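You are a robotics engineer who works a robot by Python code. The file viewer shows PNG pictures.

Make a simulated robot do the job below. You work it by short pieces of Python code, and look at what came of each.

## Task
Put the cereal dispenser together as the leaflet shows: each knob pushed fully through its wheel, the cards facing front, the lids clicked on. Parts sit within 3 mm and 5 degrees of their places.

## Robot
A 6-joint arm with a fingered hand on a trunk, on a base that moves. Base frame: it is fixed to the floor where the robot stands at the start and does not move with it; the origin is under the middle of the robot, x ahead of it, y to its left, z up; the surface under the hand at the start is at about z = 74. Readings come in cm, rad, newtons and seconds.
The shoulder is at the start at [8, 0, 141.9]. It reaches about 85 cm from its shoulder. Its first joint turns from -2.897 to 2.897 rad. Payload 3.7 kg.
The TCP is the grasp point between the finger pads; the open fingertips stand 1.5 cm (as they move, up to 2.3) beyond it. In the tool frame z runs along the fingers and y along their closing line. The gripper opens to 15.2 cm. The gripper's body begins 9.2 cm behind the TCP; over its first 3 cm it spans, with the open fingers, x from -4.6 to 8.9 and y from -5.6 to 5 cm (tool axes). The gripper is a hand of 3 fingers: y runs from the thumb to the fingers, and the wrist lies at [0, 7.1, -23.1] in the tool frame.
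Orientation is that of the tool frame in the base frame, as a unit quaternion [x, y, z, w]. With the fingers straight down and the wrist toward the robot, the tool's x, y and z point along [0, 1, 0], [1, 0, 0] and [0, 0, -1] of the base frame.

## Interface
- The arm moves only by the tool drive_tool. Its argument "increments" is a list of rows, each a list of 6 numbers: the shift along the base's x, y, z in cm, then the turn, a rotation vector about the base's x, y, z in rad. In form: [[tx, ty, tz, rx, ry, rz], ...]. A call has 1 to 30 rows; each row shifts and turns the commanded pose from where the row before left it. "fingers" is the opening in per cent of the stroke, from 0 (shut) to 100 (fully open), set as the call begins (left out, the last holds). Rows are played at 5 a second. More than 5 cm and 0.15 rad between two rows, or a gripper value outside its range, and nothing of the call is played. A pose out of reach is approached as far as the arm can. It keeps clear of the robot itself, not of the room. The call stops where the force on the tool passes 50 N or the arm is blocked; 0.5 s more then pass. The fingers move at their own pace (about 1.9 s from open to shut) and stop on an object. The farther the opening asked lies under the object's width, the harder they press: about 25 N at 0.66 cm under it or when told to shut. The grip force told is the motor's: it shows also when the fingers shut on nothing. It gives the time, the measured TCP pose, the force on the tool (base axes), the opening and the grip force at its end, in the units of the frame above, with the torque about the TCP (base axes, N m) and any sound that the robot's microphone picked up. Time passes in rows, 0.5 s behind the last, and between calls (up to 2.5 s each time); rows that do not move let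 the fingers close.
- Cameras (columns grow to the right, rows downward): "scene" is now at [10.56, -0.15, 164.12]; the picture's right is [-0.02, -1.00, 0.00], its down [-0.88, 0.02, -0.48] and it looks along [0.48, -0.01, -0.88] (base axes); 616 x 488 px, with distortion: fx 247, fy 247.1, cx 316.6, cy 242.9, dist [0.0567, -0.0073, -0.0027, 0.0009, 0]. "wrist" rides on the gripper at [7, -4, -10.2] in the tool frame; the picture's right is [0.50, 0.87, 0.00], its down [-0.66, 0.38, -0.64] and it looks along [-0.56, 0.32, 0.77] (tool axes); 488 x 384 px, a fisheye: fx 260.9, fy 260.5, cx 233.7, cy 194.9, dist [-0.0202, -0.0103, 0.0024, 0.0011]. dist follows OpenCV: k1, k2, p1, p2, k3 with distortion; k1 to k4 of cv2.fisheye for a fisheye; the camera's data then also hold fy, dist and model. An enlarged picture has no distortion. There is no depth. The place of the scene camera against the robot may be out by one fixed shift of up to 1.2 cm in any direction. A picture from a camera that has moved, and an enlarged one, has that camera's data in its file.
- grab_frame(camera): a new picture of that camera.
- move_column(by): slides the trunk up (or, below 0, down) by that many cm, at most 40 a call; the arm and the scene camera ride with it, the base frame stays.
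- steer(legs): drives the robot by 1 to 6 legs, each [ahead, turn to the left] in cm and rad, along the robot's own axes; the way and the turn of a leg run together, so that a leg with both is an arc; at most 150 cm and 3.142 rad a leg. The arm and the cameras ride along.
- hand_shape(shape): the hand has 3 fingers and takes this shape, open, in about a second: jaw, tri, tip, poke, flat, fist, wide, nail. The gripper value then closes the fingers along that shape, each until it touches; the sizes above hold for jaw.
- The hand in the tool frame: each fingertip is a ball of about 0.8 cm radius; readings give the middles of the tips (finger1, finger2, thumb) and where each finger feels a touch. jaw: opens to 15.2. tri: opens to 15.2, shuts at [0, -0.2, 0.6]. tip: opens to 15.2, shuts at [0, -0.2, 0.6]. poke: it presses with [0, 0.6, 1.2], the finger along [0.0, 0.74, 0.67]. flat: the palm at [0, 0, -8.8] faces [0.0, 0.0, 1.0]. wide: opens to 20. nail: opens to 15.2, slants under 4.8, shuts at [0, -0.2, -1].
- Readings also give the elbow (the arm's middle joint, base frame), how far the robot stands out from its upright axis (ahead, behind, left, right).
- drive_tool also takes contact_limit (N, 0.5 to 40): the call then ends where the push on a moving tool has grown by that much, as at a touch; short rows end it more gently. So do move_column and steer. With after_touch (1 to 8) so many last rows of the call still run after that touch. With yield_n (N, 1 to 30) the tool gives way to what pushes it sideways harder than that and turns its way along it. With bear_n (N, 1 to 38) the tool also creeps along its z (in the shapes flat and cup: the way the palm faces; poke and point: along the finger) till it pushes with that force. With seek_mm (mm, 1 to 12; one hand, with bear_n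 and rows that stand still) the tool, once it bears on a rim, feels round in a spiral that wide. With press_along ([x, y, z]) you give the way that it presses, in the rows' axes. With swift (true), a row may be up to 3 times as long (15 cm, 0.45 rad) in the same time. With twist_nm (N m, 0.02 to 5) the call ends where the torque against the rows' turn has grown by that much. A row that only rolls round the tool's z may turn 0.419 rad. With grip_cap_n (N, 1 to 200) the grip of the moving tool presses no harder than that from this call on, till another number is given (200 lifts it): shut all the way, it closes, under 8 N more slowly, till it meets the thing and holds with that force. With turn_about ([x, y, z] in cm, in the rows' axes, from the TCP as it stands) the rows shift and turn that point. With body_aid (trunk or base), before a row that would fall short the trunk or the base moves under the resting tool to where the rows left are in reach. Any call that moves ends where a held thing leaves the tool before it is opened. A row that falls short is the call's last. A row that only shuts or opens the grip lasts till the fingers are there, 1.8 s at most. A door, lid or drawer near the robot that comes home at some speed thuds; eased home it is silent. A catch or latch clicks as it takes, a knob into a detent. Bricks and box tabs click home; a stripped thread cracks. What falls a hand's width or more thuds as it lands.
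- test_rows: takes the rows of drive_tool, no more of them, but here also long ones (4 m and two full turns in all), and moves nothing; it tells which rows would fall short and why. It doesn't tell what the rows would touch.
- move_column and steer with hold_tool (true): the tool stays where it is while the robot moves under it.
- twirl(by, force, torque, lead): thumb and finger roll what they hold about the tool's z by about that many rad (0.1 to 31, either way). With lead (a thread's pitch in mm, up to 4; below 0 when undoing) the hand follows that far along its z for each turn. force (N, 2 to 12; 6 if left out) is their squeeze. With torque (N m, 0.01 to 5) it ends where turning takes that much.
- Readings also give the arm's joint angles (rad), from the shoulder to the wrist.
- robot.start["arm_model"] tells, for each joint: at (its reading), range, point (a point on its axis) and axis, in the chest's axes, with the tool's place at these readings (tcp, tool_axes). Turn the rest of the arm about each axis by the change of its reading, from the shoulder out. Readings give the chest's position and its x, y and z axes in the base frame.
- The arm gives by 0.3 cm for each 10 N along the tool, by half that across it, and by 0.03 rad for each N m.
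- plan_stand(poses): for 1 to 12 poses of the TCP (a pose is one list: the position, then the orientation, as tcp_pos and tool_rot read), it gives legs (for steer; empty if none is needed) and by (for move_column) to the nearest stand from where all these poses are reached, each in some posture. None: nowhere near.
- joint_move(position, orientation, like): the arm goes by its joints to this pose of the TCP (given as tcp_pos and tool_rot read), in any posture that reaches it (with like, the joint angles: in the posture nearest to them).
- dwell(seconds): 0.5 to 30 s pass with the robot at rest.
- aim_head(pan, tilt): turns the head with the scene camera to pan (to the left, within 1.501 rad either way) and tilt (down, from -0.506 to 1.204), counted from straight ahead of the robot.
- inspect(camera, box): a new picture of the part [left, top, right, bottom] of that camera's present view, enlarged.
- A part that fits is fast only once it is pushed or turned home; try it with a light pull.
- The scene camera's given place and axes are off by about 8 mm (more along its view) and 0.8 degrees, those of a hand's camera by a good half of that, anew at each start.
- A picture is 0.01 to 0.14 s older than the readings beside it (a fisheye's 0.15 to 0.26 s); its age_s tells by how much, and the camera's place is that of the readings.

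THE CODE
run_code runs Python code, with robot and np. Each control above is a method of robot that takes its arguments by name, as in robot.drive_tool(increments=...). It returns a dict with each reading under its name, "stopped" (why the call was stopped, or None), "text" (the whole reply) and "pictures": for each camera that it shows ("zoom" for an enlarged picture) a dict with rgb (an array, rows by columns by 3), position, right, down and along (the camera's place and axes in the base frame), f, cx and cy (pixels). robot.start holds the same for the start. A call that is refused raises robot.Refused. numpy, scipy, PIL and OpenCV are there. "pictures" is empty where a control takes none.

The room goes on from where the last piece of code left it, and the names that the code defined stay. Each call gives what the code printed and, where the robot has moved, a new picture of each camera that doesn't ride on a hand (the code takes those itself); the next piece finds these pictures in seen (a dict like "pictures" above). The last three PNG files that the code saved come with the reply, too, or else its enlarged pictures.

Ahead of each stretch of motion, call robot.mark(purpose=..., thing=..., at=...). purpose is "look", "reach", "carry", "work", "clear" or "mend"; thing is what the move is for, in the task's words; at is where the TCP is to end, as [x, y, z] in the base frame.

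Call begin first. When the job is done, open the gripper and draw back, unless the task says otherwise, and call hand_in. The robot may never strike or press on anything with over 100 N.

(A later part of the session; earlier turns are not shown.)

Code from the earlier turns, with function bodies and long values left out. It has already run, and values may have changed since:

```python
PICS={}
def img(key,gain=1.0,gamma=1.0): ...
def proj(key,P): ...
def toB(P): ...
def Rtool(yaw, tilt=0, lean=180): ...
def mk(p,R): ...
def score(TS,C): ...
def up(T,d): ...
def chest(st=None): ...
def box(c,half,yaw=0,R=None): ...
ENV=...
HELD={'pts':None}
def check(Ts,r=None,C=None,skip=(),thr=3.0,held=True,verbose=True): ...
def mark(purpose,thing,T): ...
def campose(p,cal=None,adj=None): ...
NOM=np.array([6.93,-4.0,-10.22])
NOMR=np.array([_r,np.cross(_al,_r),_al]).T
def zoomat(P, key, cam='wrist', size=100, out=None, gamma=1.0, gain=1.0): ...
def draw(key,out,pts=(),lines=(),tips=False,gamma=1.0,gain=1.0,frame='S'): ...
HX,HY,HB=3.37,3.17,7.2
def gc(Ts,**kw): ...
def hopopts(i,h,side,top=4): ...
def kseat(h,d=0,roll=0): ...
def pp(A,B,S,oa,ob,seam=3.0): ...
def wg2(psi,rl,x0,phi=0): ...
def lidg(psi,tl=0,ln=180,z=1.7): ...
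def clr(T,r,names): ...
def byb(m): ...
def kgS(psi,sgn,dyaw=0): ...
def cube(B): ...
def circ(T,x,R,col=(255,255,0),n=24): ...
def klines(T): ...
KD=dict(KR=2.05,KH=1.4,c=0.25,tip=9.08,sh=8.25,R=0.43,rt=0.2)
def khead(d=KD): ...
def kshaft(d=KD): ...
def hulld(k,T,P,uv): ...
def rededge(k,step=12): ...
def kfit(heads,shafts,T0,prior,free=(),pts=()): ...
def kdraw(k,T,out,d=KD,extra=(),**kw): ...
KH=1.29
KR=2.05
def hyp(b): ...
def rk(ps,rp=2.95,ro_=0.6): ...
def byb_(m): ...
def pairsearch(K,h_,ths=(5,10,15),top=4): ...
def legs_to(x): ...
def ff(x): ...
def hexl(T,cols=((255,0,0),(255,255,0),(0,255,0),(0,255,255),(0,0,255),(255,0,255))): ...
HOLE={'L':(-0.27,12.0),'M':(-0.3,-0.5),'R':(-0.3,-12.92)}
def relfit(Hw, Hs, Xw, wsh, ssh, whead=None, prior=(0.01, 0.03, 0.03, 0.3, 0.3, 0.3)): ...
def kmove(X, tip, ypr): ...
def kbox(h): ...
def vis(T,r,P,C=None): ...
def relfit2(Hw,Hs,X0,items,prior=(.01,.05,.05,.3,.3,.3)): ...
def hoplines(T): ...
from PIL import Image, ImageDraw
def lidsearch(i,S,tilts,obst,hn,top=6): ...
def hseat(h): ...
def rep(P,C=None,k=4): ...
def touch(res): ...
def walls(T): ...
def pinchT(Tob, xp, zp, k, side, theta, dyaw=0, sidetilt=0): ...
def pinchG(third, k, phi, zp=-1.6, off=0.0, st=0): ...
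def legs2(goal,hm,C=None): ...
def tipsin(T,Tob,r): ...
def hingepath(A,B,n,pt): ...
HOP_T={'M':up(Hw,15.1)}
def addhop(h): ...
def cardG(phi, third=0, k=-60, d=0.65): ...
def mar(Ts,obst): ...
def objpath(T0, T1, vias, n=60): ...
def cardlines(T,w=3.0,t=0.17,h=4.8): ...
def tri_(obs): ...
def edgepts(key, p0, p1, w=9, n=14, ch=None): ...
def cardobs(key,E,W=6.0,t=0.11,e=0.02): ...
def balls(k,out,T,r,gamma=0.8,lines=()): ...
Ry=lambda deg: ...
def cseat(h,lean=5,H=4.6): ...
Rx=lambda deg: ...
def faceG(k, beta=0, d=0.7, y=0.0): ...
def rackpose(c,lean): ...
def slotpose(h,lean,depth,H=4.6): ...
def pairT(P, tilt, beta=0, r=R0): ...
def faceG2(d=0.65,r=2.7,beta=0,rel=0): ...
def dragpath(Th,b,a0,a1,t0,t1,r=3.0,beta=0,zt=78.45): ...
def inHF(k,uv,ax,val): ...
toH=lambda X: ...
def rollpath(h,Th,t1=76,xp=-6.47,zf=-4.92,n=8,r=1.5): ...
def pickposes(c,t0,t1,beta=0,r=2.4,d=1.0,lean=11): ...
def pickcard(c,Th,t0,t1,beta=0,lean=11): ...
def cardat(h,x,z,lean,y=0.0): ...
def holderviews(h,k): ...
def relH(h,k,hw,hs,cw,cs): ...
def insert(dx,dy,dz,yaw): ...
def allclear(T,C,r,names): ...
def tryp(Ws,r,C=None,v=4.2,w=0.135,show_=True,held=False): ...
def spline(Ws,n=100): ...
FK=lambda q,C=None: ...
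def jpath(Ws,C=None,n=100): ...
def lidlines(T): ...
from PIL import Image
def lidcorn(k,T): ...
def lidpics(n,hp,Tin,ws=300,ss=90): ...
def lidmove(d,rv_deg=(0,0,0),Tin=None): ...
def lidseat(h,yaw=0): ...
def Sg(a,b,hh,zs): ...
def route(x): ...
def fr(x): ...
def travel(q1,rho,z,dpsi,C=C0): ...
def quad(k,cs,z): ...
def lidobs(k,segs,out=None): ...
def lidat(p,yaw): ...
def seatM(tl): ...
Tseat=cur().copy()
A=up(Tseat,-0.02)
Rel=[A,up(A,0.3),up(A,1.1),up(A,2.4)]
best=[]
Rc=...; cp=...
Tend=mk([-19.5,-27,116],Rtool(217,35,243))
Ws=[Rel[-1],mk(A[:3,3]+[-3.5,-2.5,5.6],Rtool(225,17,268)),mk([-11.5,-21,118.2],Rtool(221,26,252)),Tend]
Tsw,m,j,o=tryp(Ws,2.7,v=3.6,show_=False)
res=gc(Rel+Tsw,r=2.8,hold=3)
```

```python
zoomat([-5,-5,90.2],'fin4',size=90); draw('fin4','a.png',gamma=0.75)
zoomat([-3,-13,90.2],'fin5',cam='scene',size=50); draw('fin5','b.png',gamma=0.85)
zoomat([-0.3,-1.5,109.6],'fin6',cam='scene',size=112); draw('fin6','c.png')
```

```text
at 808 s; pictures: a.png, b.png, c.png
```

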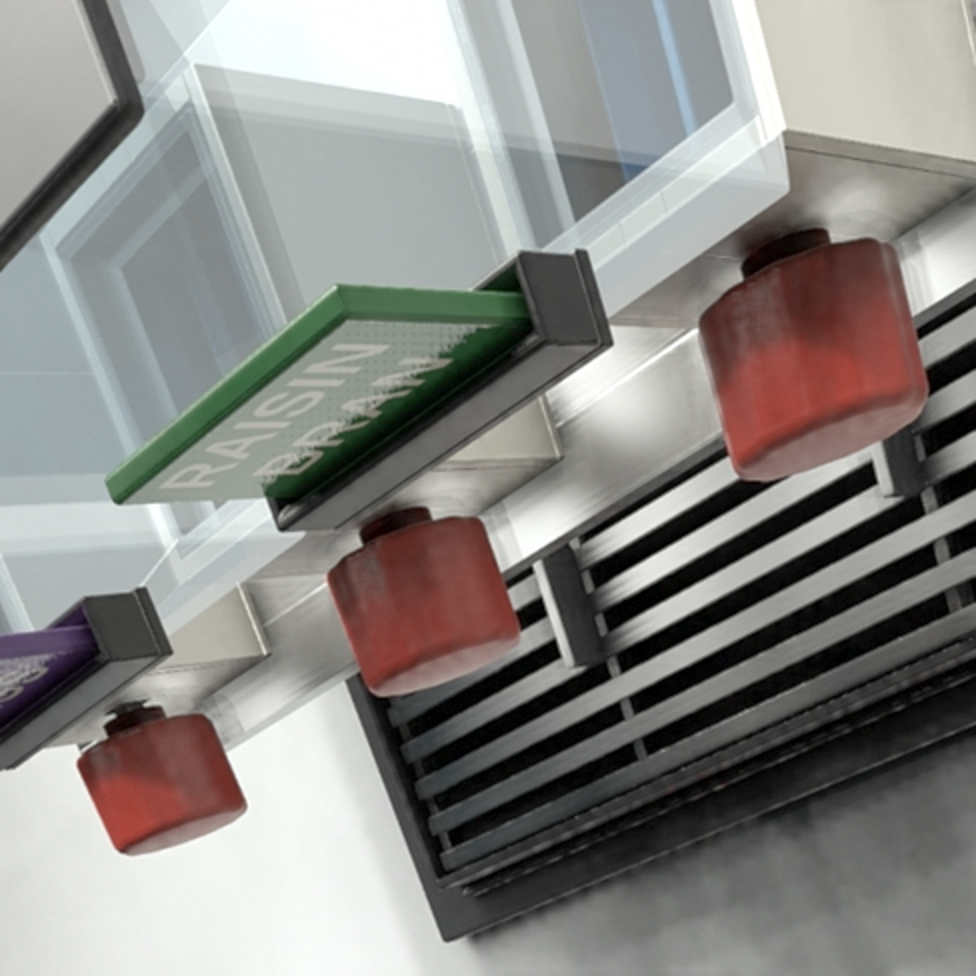

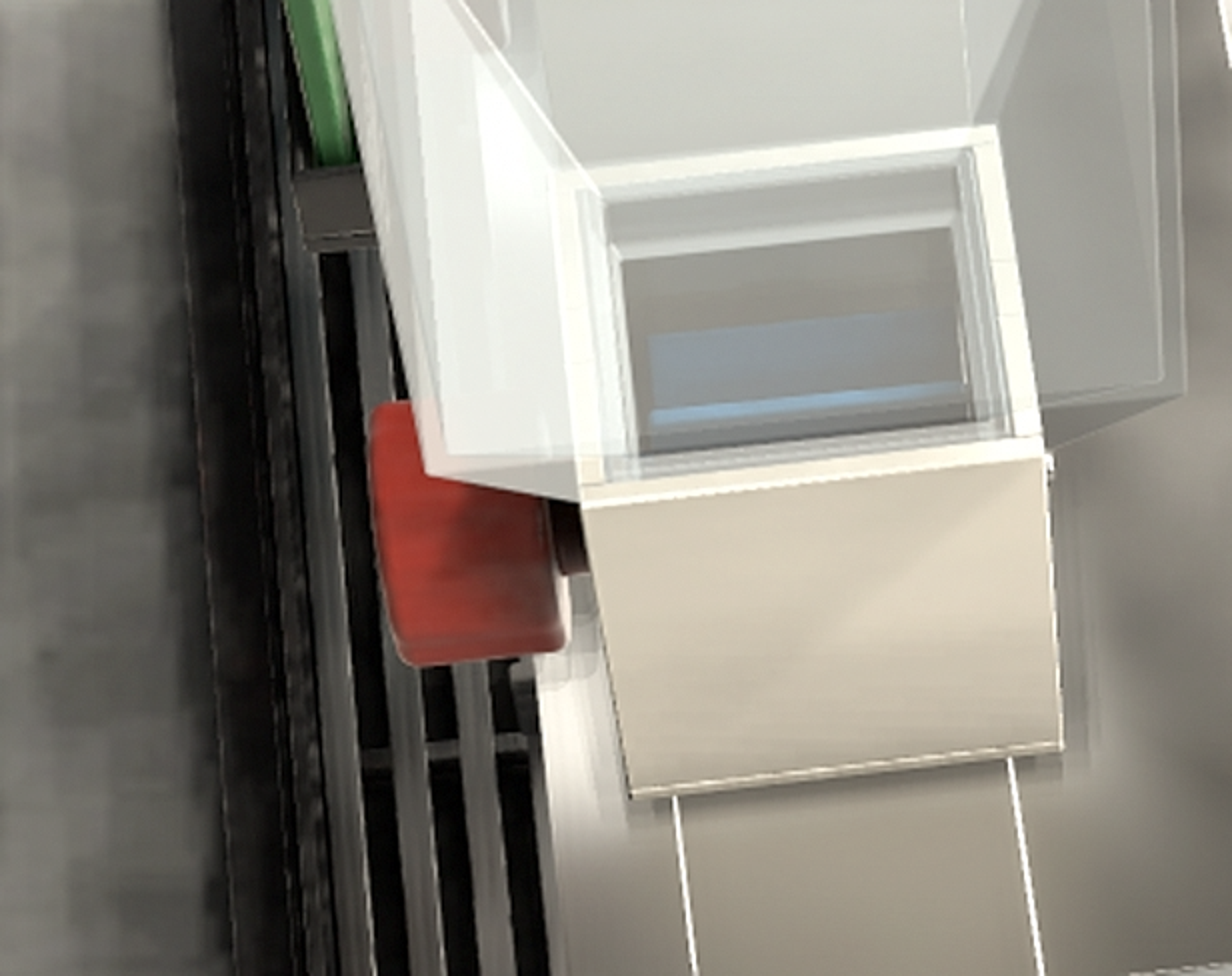

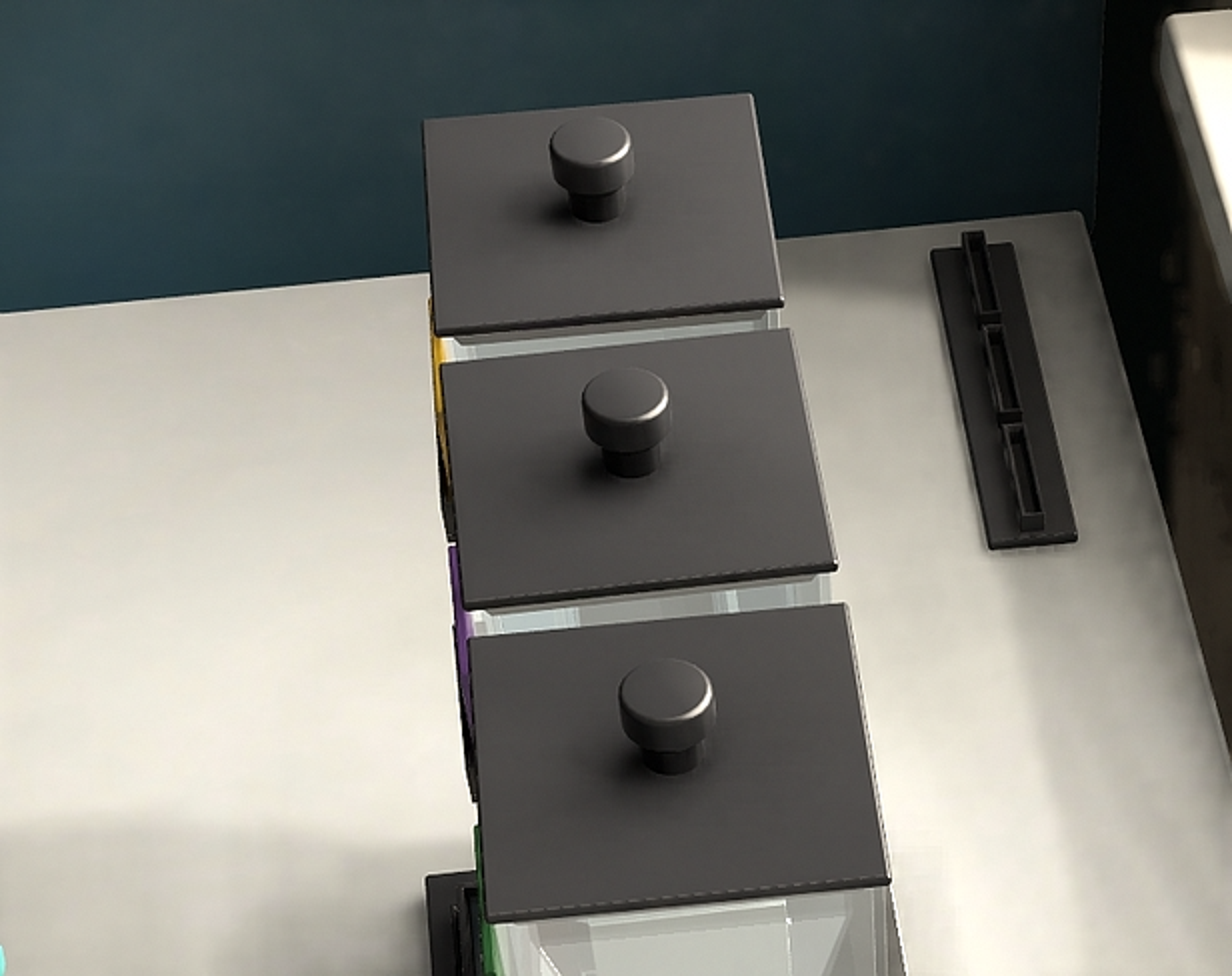

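```python
quad('fin6',[(422,120),(753,93),(785,302),(436,331)],109.62)
quad('fin6',[(440,363),(791,327),(839,565),(463,603)],109.62)
quad('fin6',[(468,636),(848,602),(891,878),(486,915)],109.62)
zoomat([-4,12,90.2],'fin7',size=34); draw('fin7','a.png',gamma=0.7)
zoomat([-4,-0.5,90.2],'fin8',size=40); draw('fin8','b.png',gamma=0.7)
I=img('l2f',1,1.3).crop((40,220,640,440)).resize((1500,550),Image.LANCZOS); I.save('c.png')
```

```text
[[-5.34, 17.33], [5.61, 17.07], [5.35, 6.04], [-5.52, 6.33]] centre [  0.03  11.69 109.62] yaw -1.29 [10.95, 11.03, 10.87, 11.0]
[[-5.49, 4.77], [5.39, 4.8], [5.46, -6.21], [-5.48, -6.12]] centre [ -0.03  -0.69 109.62] yaw 0.03 [10.88, 11.01, 10.94, 10.89]
[[-5.42, -7.53], [5.52, -7.81], [5.25, -18.73], [-5.64, -18.41]] centre [ -0.07 -13.12 109.62] yaw -1.43 [10.94, 10.92, 10.89, 10.88]
at 808 s; pictures: a.png, b.png, c.png
```

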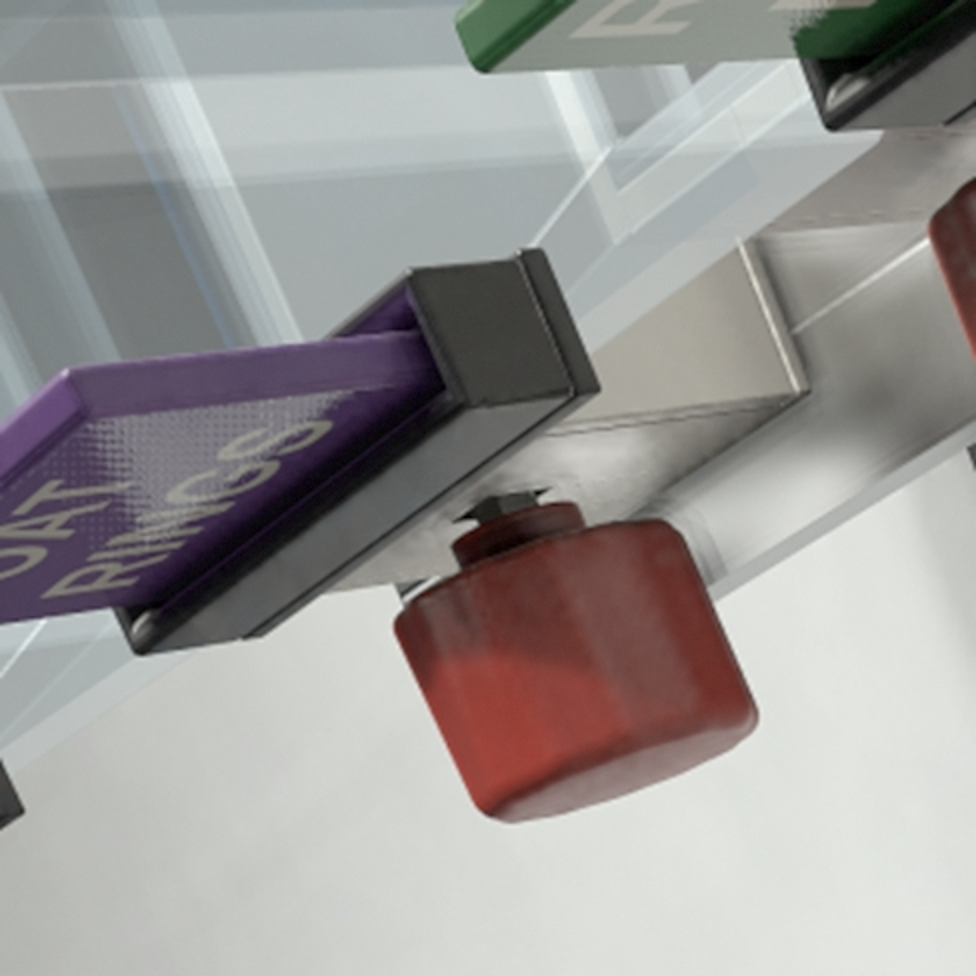

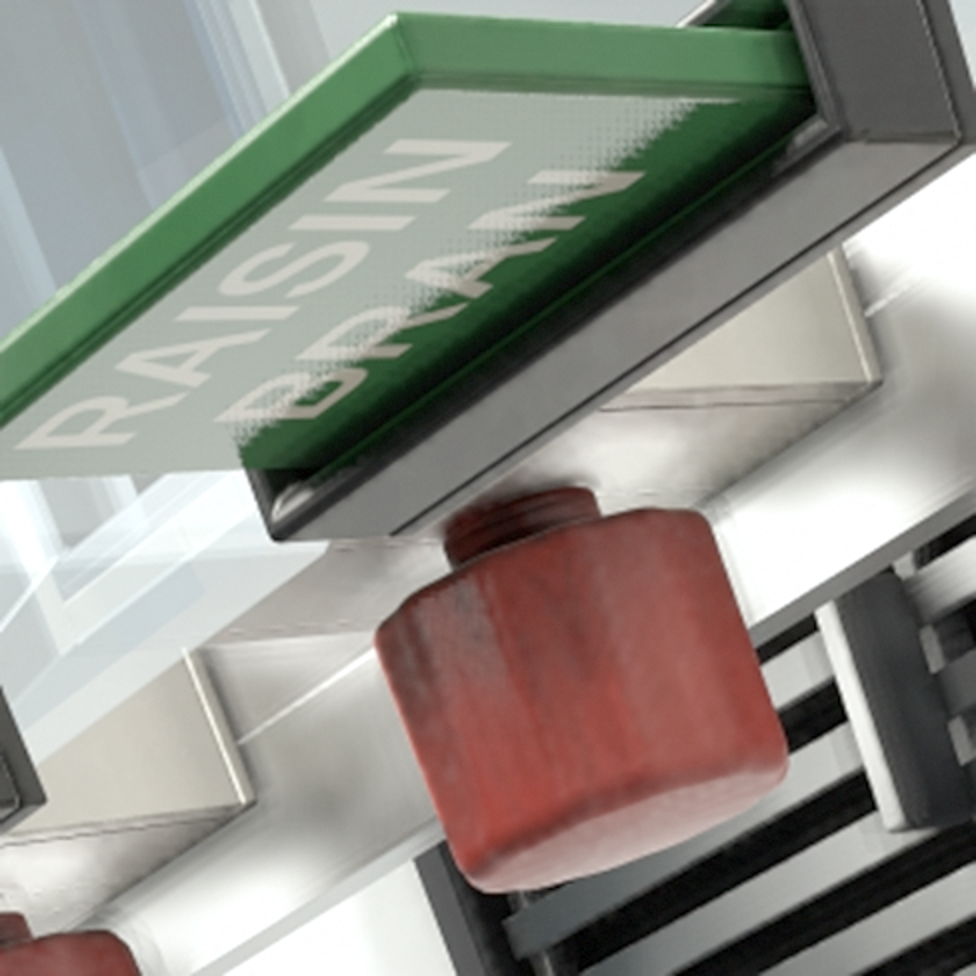

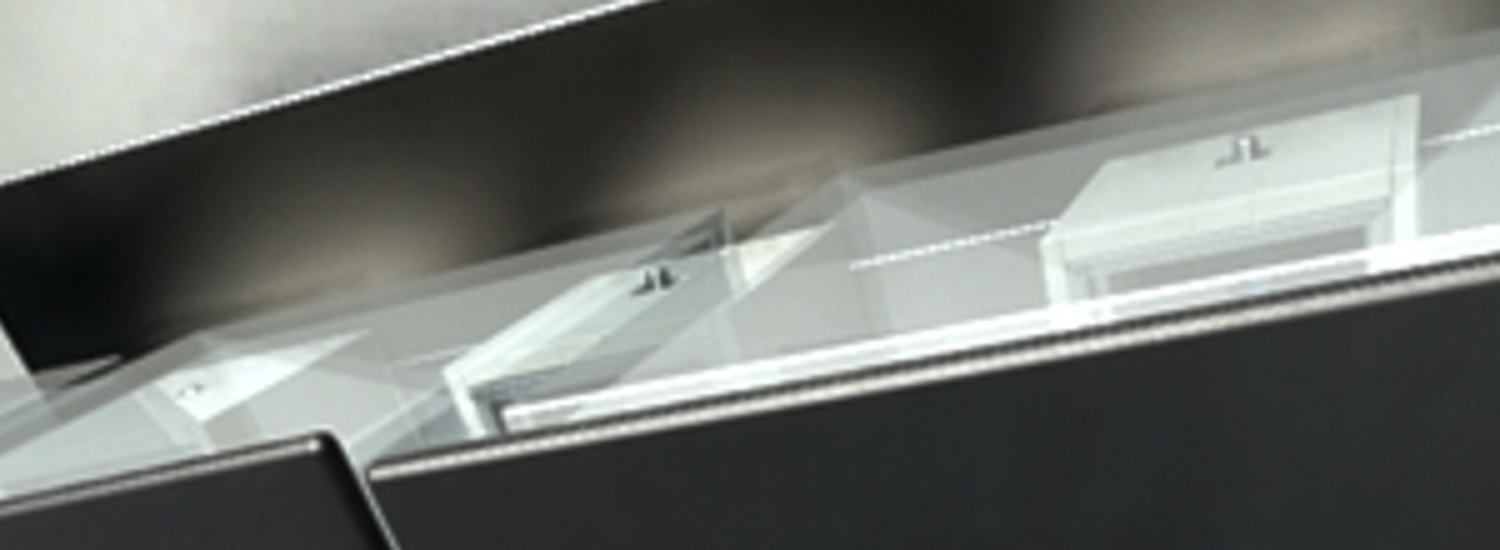

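```python
ks=list(PICS)
def crop_at(k,P,half_cm=4.0,size=400,gamma=0.75):
    p=PICS[k]; R,t=campose(p); q=(toB(np.array(P,float))-t)@R
    if q[2]<1: return None
    u=proj(k,toB(np.array(P,float))); I=img(k,1,gamma)
    if not(0<=u[0]<I.size[0] and 0<=u[1]<I.size[1]): return None
    r=half_cm*p['f']*p['scale']/q[2]
    C=I.crop((int(u[0]-r),int(u[1]-r),int(u[0]+r),int(u[1]+r))).resize((size,size),Image.LANCZOS)
    ImageDraw.Draw(C).text((4,4),f"{k} {r/half_cm:.0f}px/cm",fill=(0,255,0)); return C,r/half_cm
i0=ks.index('k2k'); L=[]
for k in ks[i0:]:
    try: c=crop_at(k,[-4.0,12,90.2],size=300)
    except Exception as e: continue
    if c and c[1]>14: L.append((k,c[0]))
print([k for k,_ in L])
for n,o_ in enumerate(['a.png','b.png','c.png']):
    sub=L[n*20:(n+1)*20]
    if not sub: break
    Mo=Image.new('RGB',(1500,1200))
    for i,(k,c) in enumerate(sub): Mo.paste(c,((i%5)*300,(i//5)*300))
    Mo.save(o_)
```

```text
['k2k', 'k2l', 'k2n', 'k2o', 'k2p', 'k2z', 'kall', 'topL', 'd2', 'd3', 'd6', 'backs2', 'd10', 'd11', 'm1', 'm2', 'r4', 'top3L', 'h1s', 'h1hs', 'h1j', 'hLs', 'hLw', 'hLs2', 'hLs3', 'hLw3', 'top3', 'py1', 'py1s', 'py4', 'py5', 'py6s', 'py6', 'py9s', 'cc1', 'l1g', 'l1h', 'l1s1', 'l1iw', 'l1w3', 'l1w4', 'l1w5', 'l1w6', 'l1s7', 'l1s8', 'E9b', 'E9d', 'l3h', 'l3i', 'l2bs', 'l2f', 'l2fs', 'l2g', 'l2gs', 'fin1', 'fin2', 'fin3', 'fin4', 'fin6', 'fin7']
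at 808 s; pictures: a.png, b.png, c.png
```

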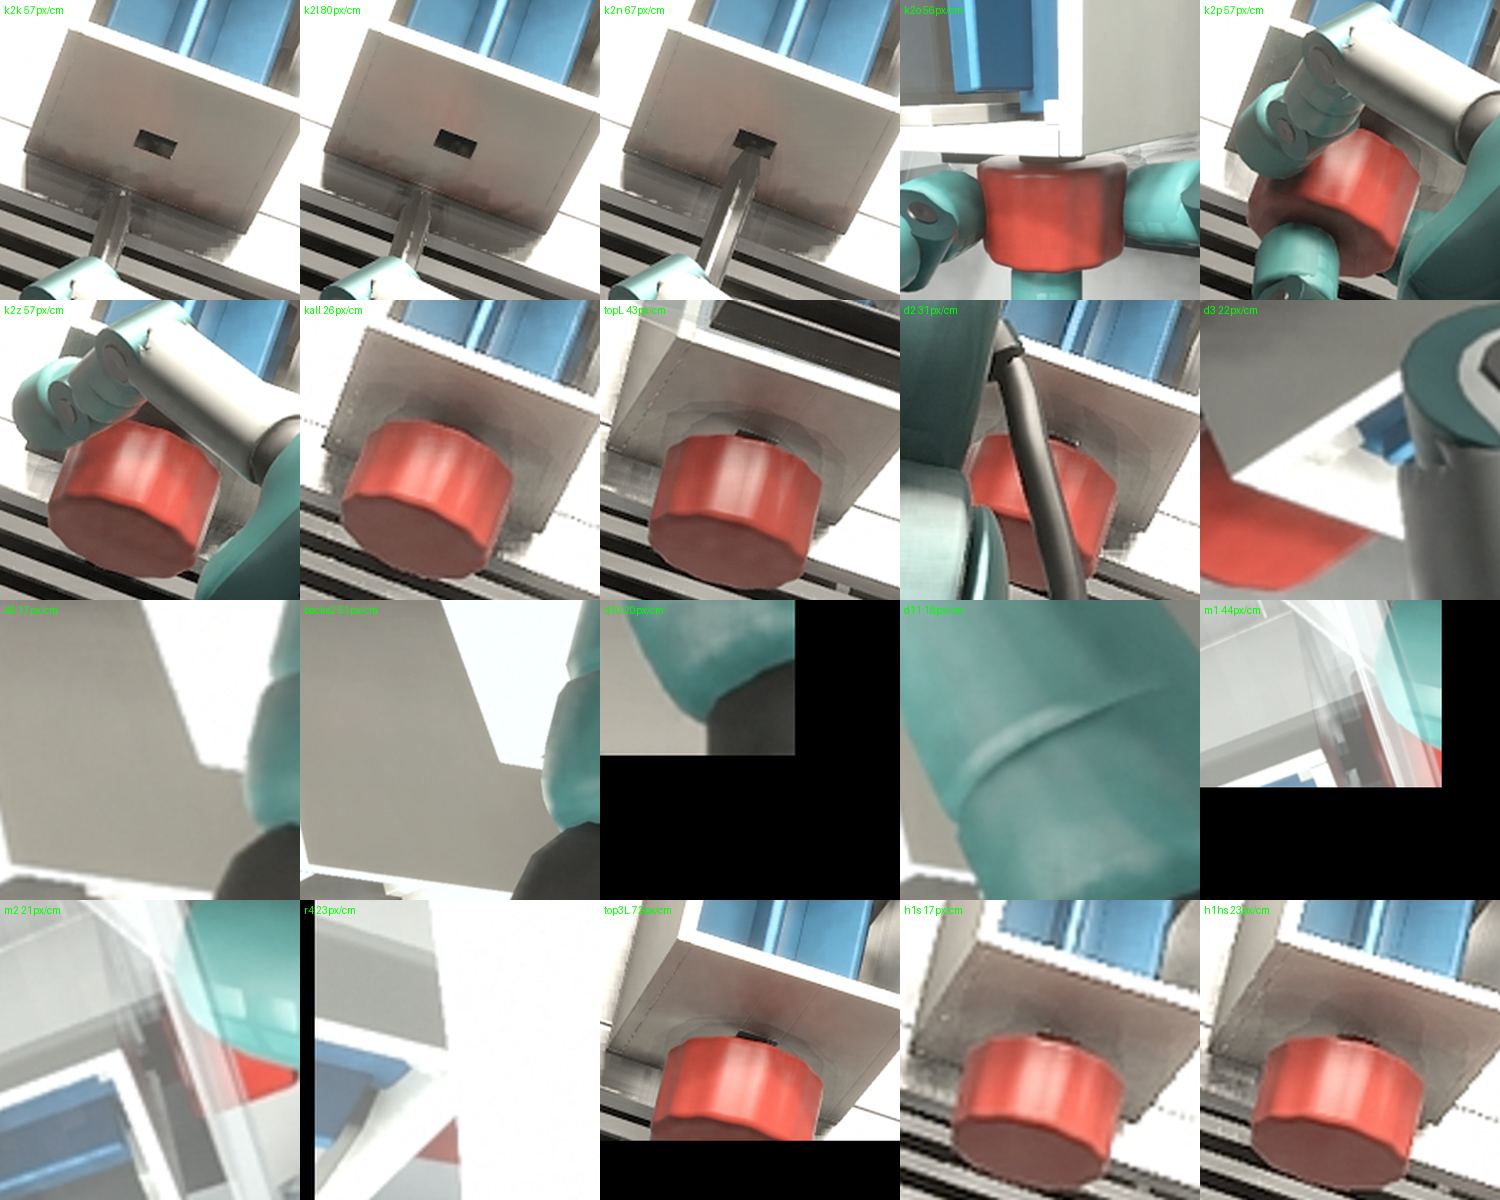

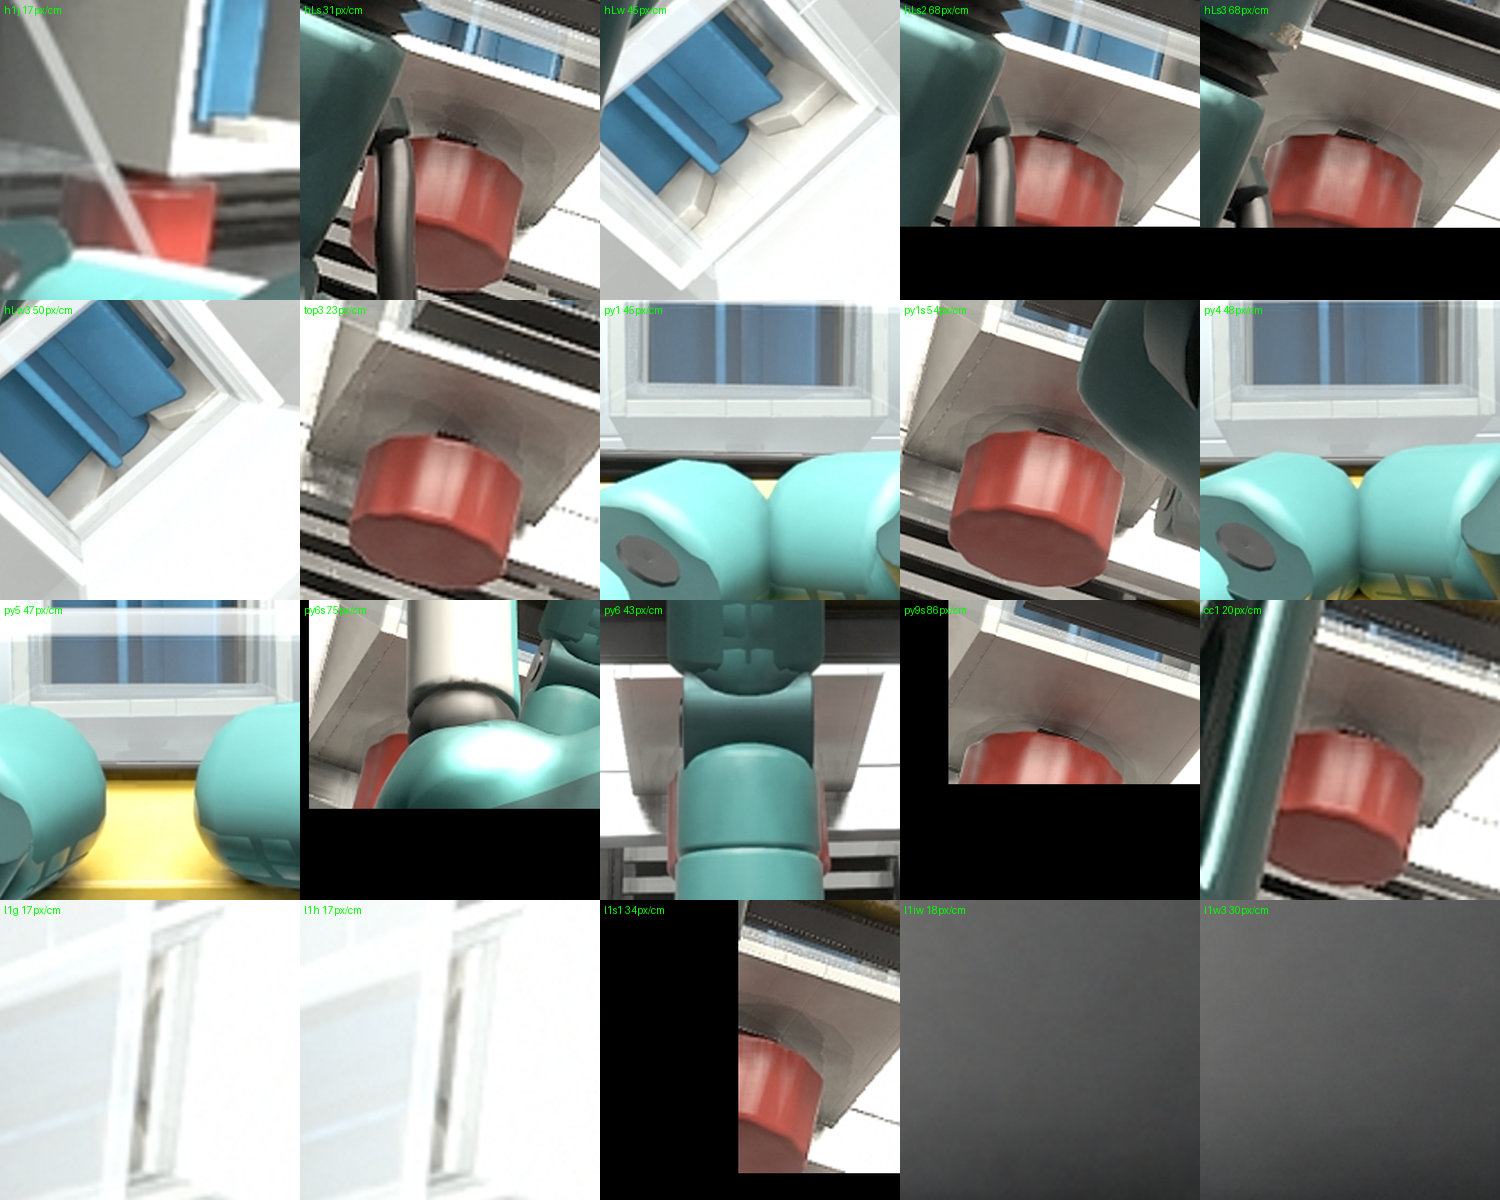

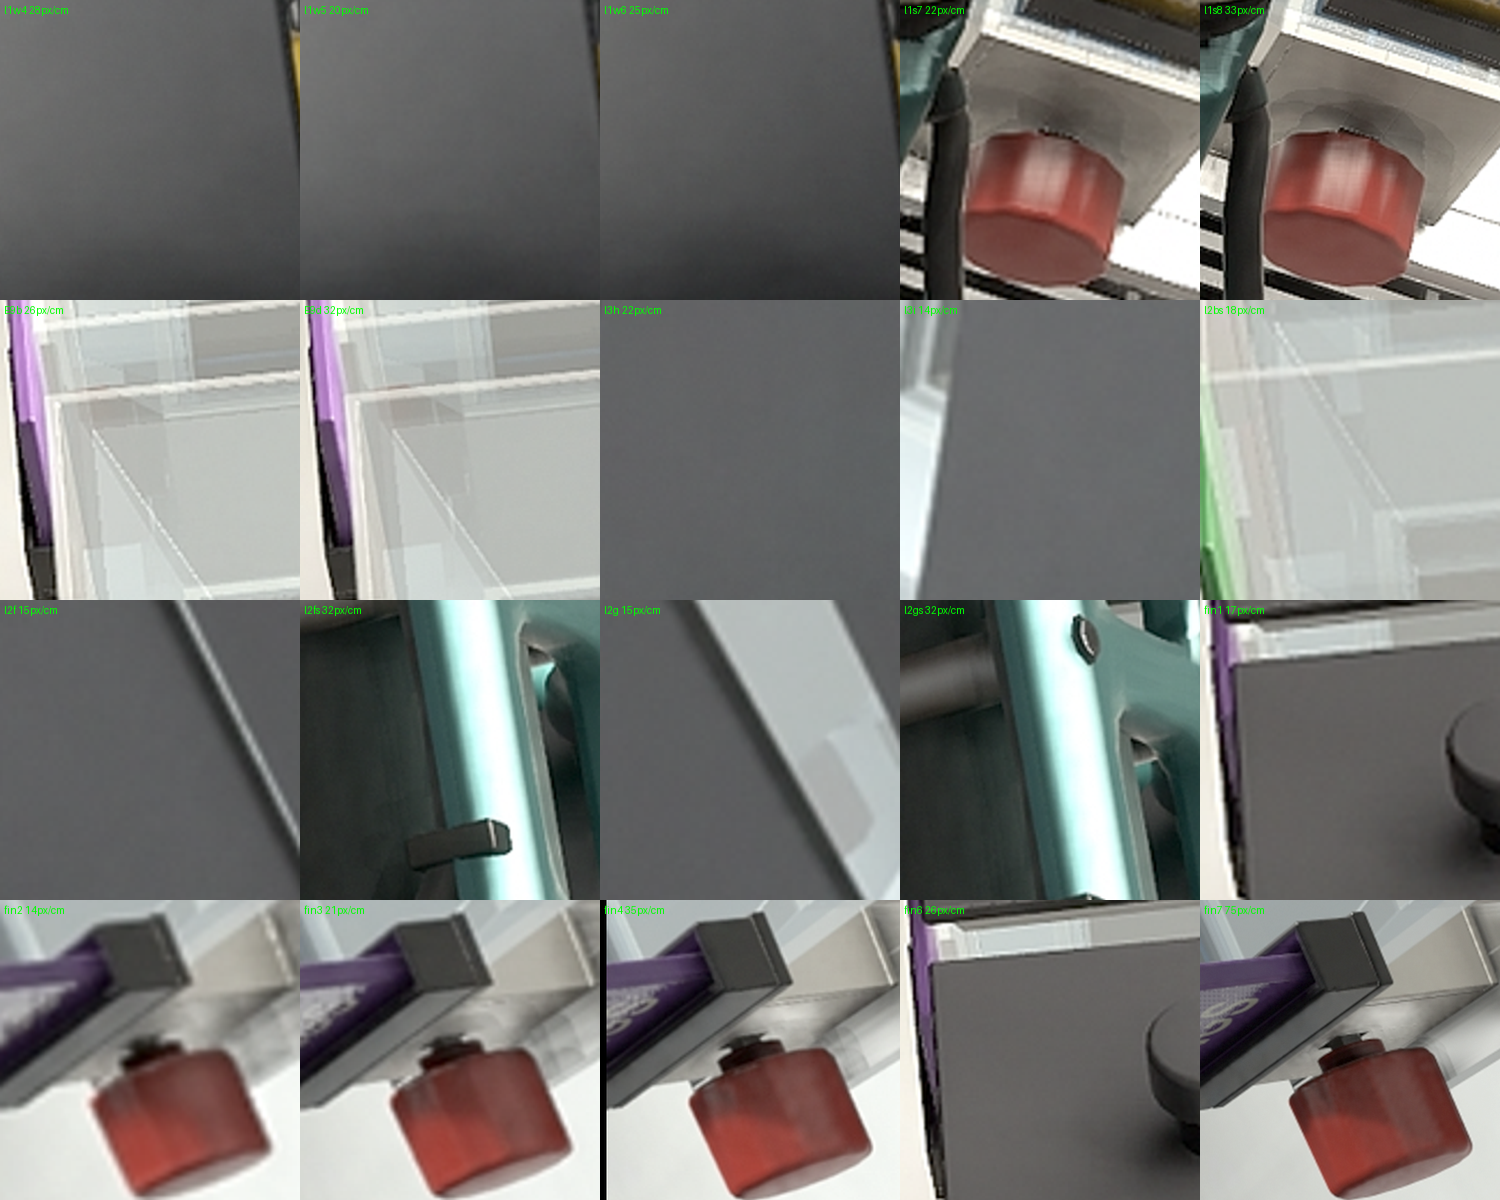

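```python
print(HOLE,HX,KH,KR,KD)
zoomat([-4,-12.9,90.2],'fin9',size=46)
def kover(k,hp,d,dy=0,dz=0,da=0):
    T=kseat(hp,d); T[:3,3]+=[da,dy,dz]
    W=kseat(hp,0); W[:3,3]+=[da,dy,dz]
    hole=[((W@[1.98,y0,z0,1])[:3],(W@[1.98,y1,z1,1])[:3],(0,255,0)) for (y0,z0),(y1,z1) in [((-.55,-.55),(.55,-.55)),((.55,-.55),(.55,.55)),((.55,.55),(-.55,.55)),((-.55,.55),(-.55,-.55))]]
    wall=[((W@[1.98,y0,z0,1])[:3],(W@[1.98,y1,z1,1])[:3],(0,255,255)) for (y0,z0),(y1,z1) in [((-3.17,-3.1),(3.17,-3.1)),((-3.17,-3.1),(-3.17,4))]]
    return circ(T,1.98,0.85)+circ(T,-KH+.15,KR)+circ(T,KH-.15,KR)+hole+wall
draw('fin7','a.png',lines=kover('fin7','L',0),gamma=0.7)
draw('fin8','b.png',lines=kover('fin8','M',0),gamma=0.7)
draw('fin9','c.png',lines=kover('fin9','R',0),gamma=0.7)
```

```text
{'L': (-0.27, 12.0), 'M': (-0.3, -0.5), 'R': (-0.3, -12.92)} 3.37 1.29 2.05 {'KR': 2.05, 'KH': 1.29, 'c': 0.25, 'tip': 8.96, 'sh': 8.12, 'R': 0.44, 'rt': 0.2}
at 808 s; pictures: a.png, b.png, c.png
```

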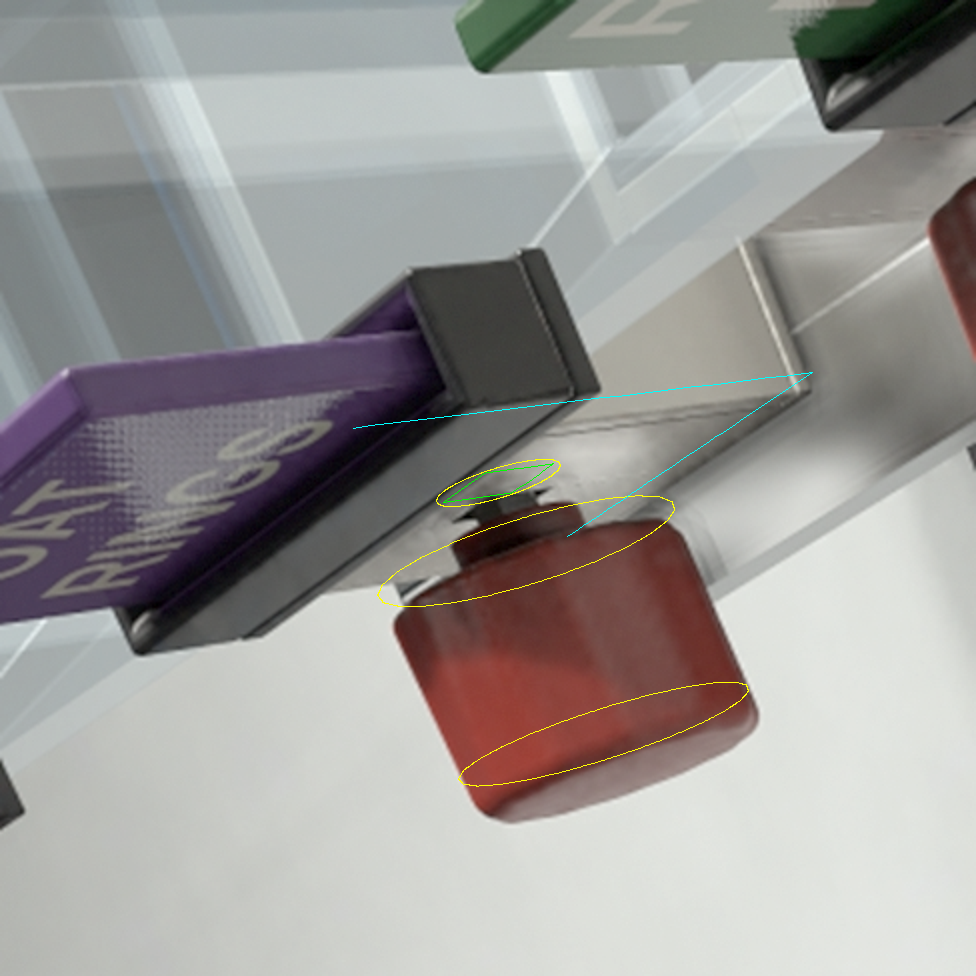

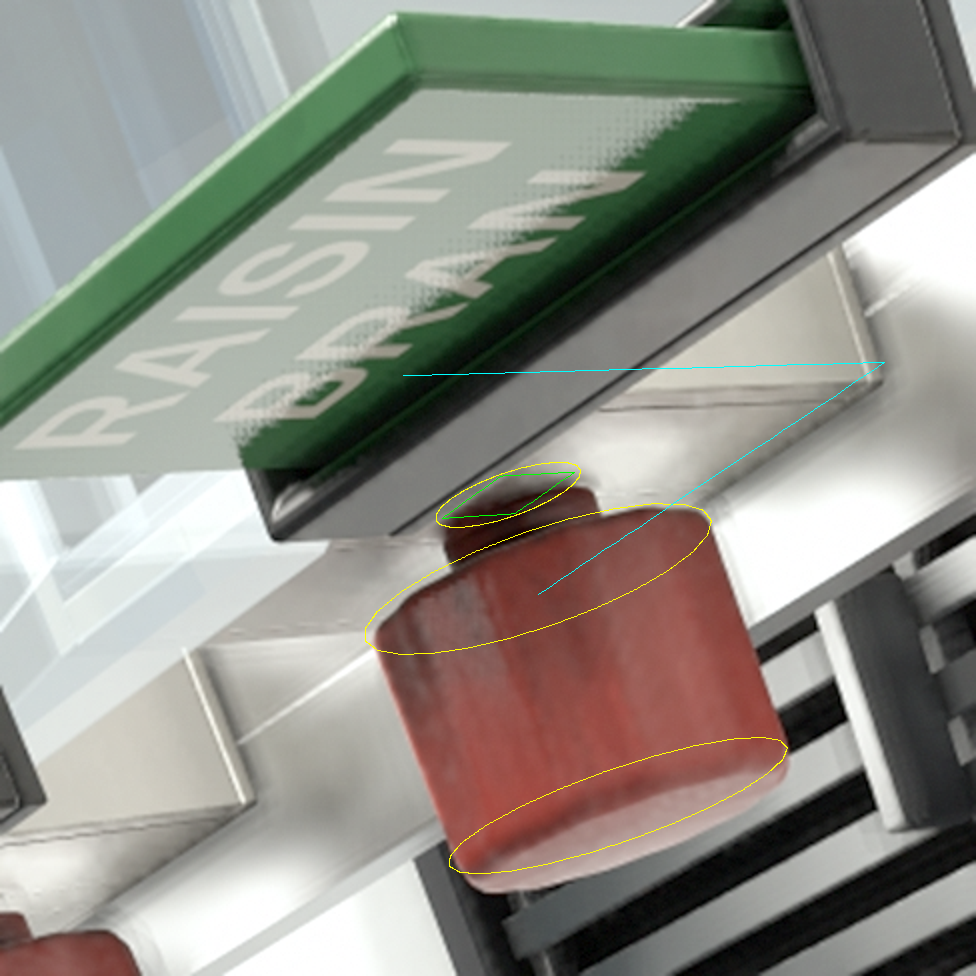

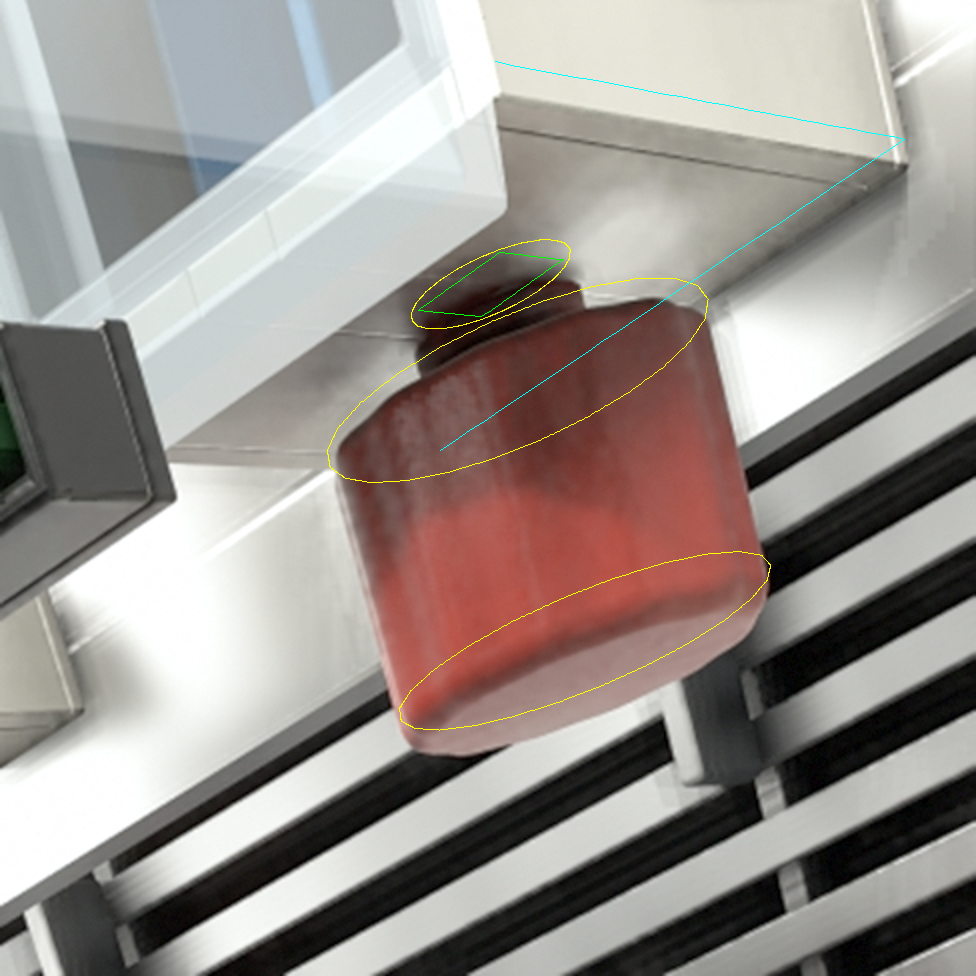

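```python
zoomat([-4,-12.9,90.4],'fin10',size=32); draw('fin10','a.png',gamma=0.5)
zoomat([-4,-0.5,90.4],'fin11',size=32); draw('fin11','b.png',gamma=0.5)
p=PICS['l2aw']; Mo=Image.new('RGB',(1500,1000))
for i,(k,P) in enumerate([('l3hw',[3.1,-12.9,90.2]),('l3h',[3.1,-0.5,90.2]),('l3h',[3.1,-12.9,90.2]),('l1h',[3.1,12,90.2]),('l1h',[3.1,-0.5,90.2]),('l2g',[3.1,-12.9,90.2])]):
    c=crop_at(k,P,half_cm=2.5,size=500,gamma=1.6)
    if c: Mo.paste(c[0],((i%3)*500,(i//3)*500))
Mo.save('c.png')
```

```text
at 808 s; pictures: a.png, b.png, c.png
```

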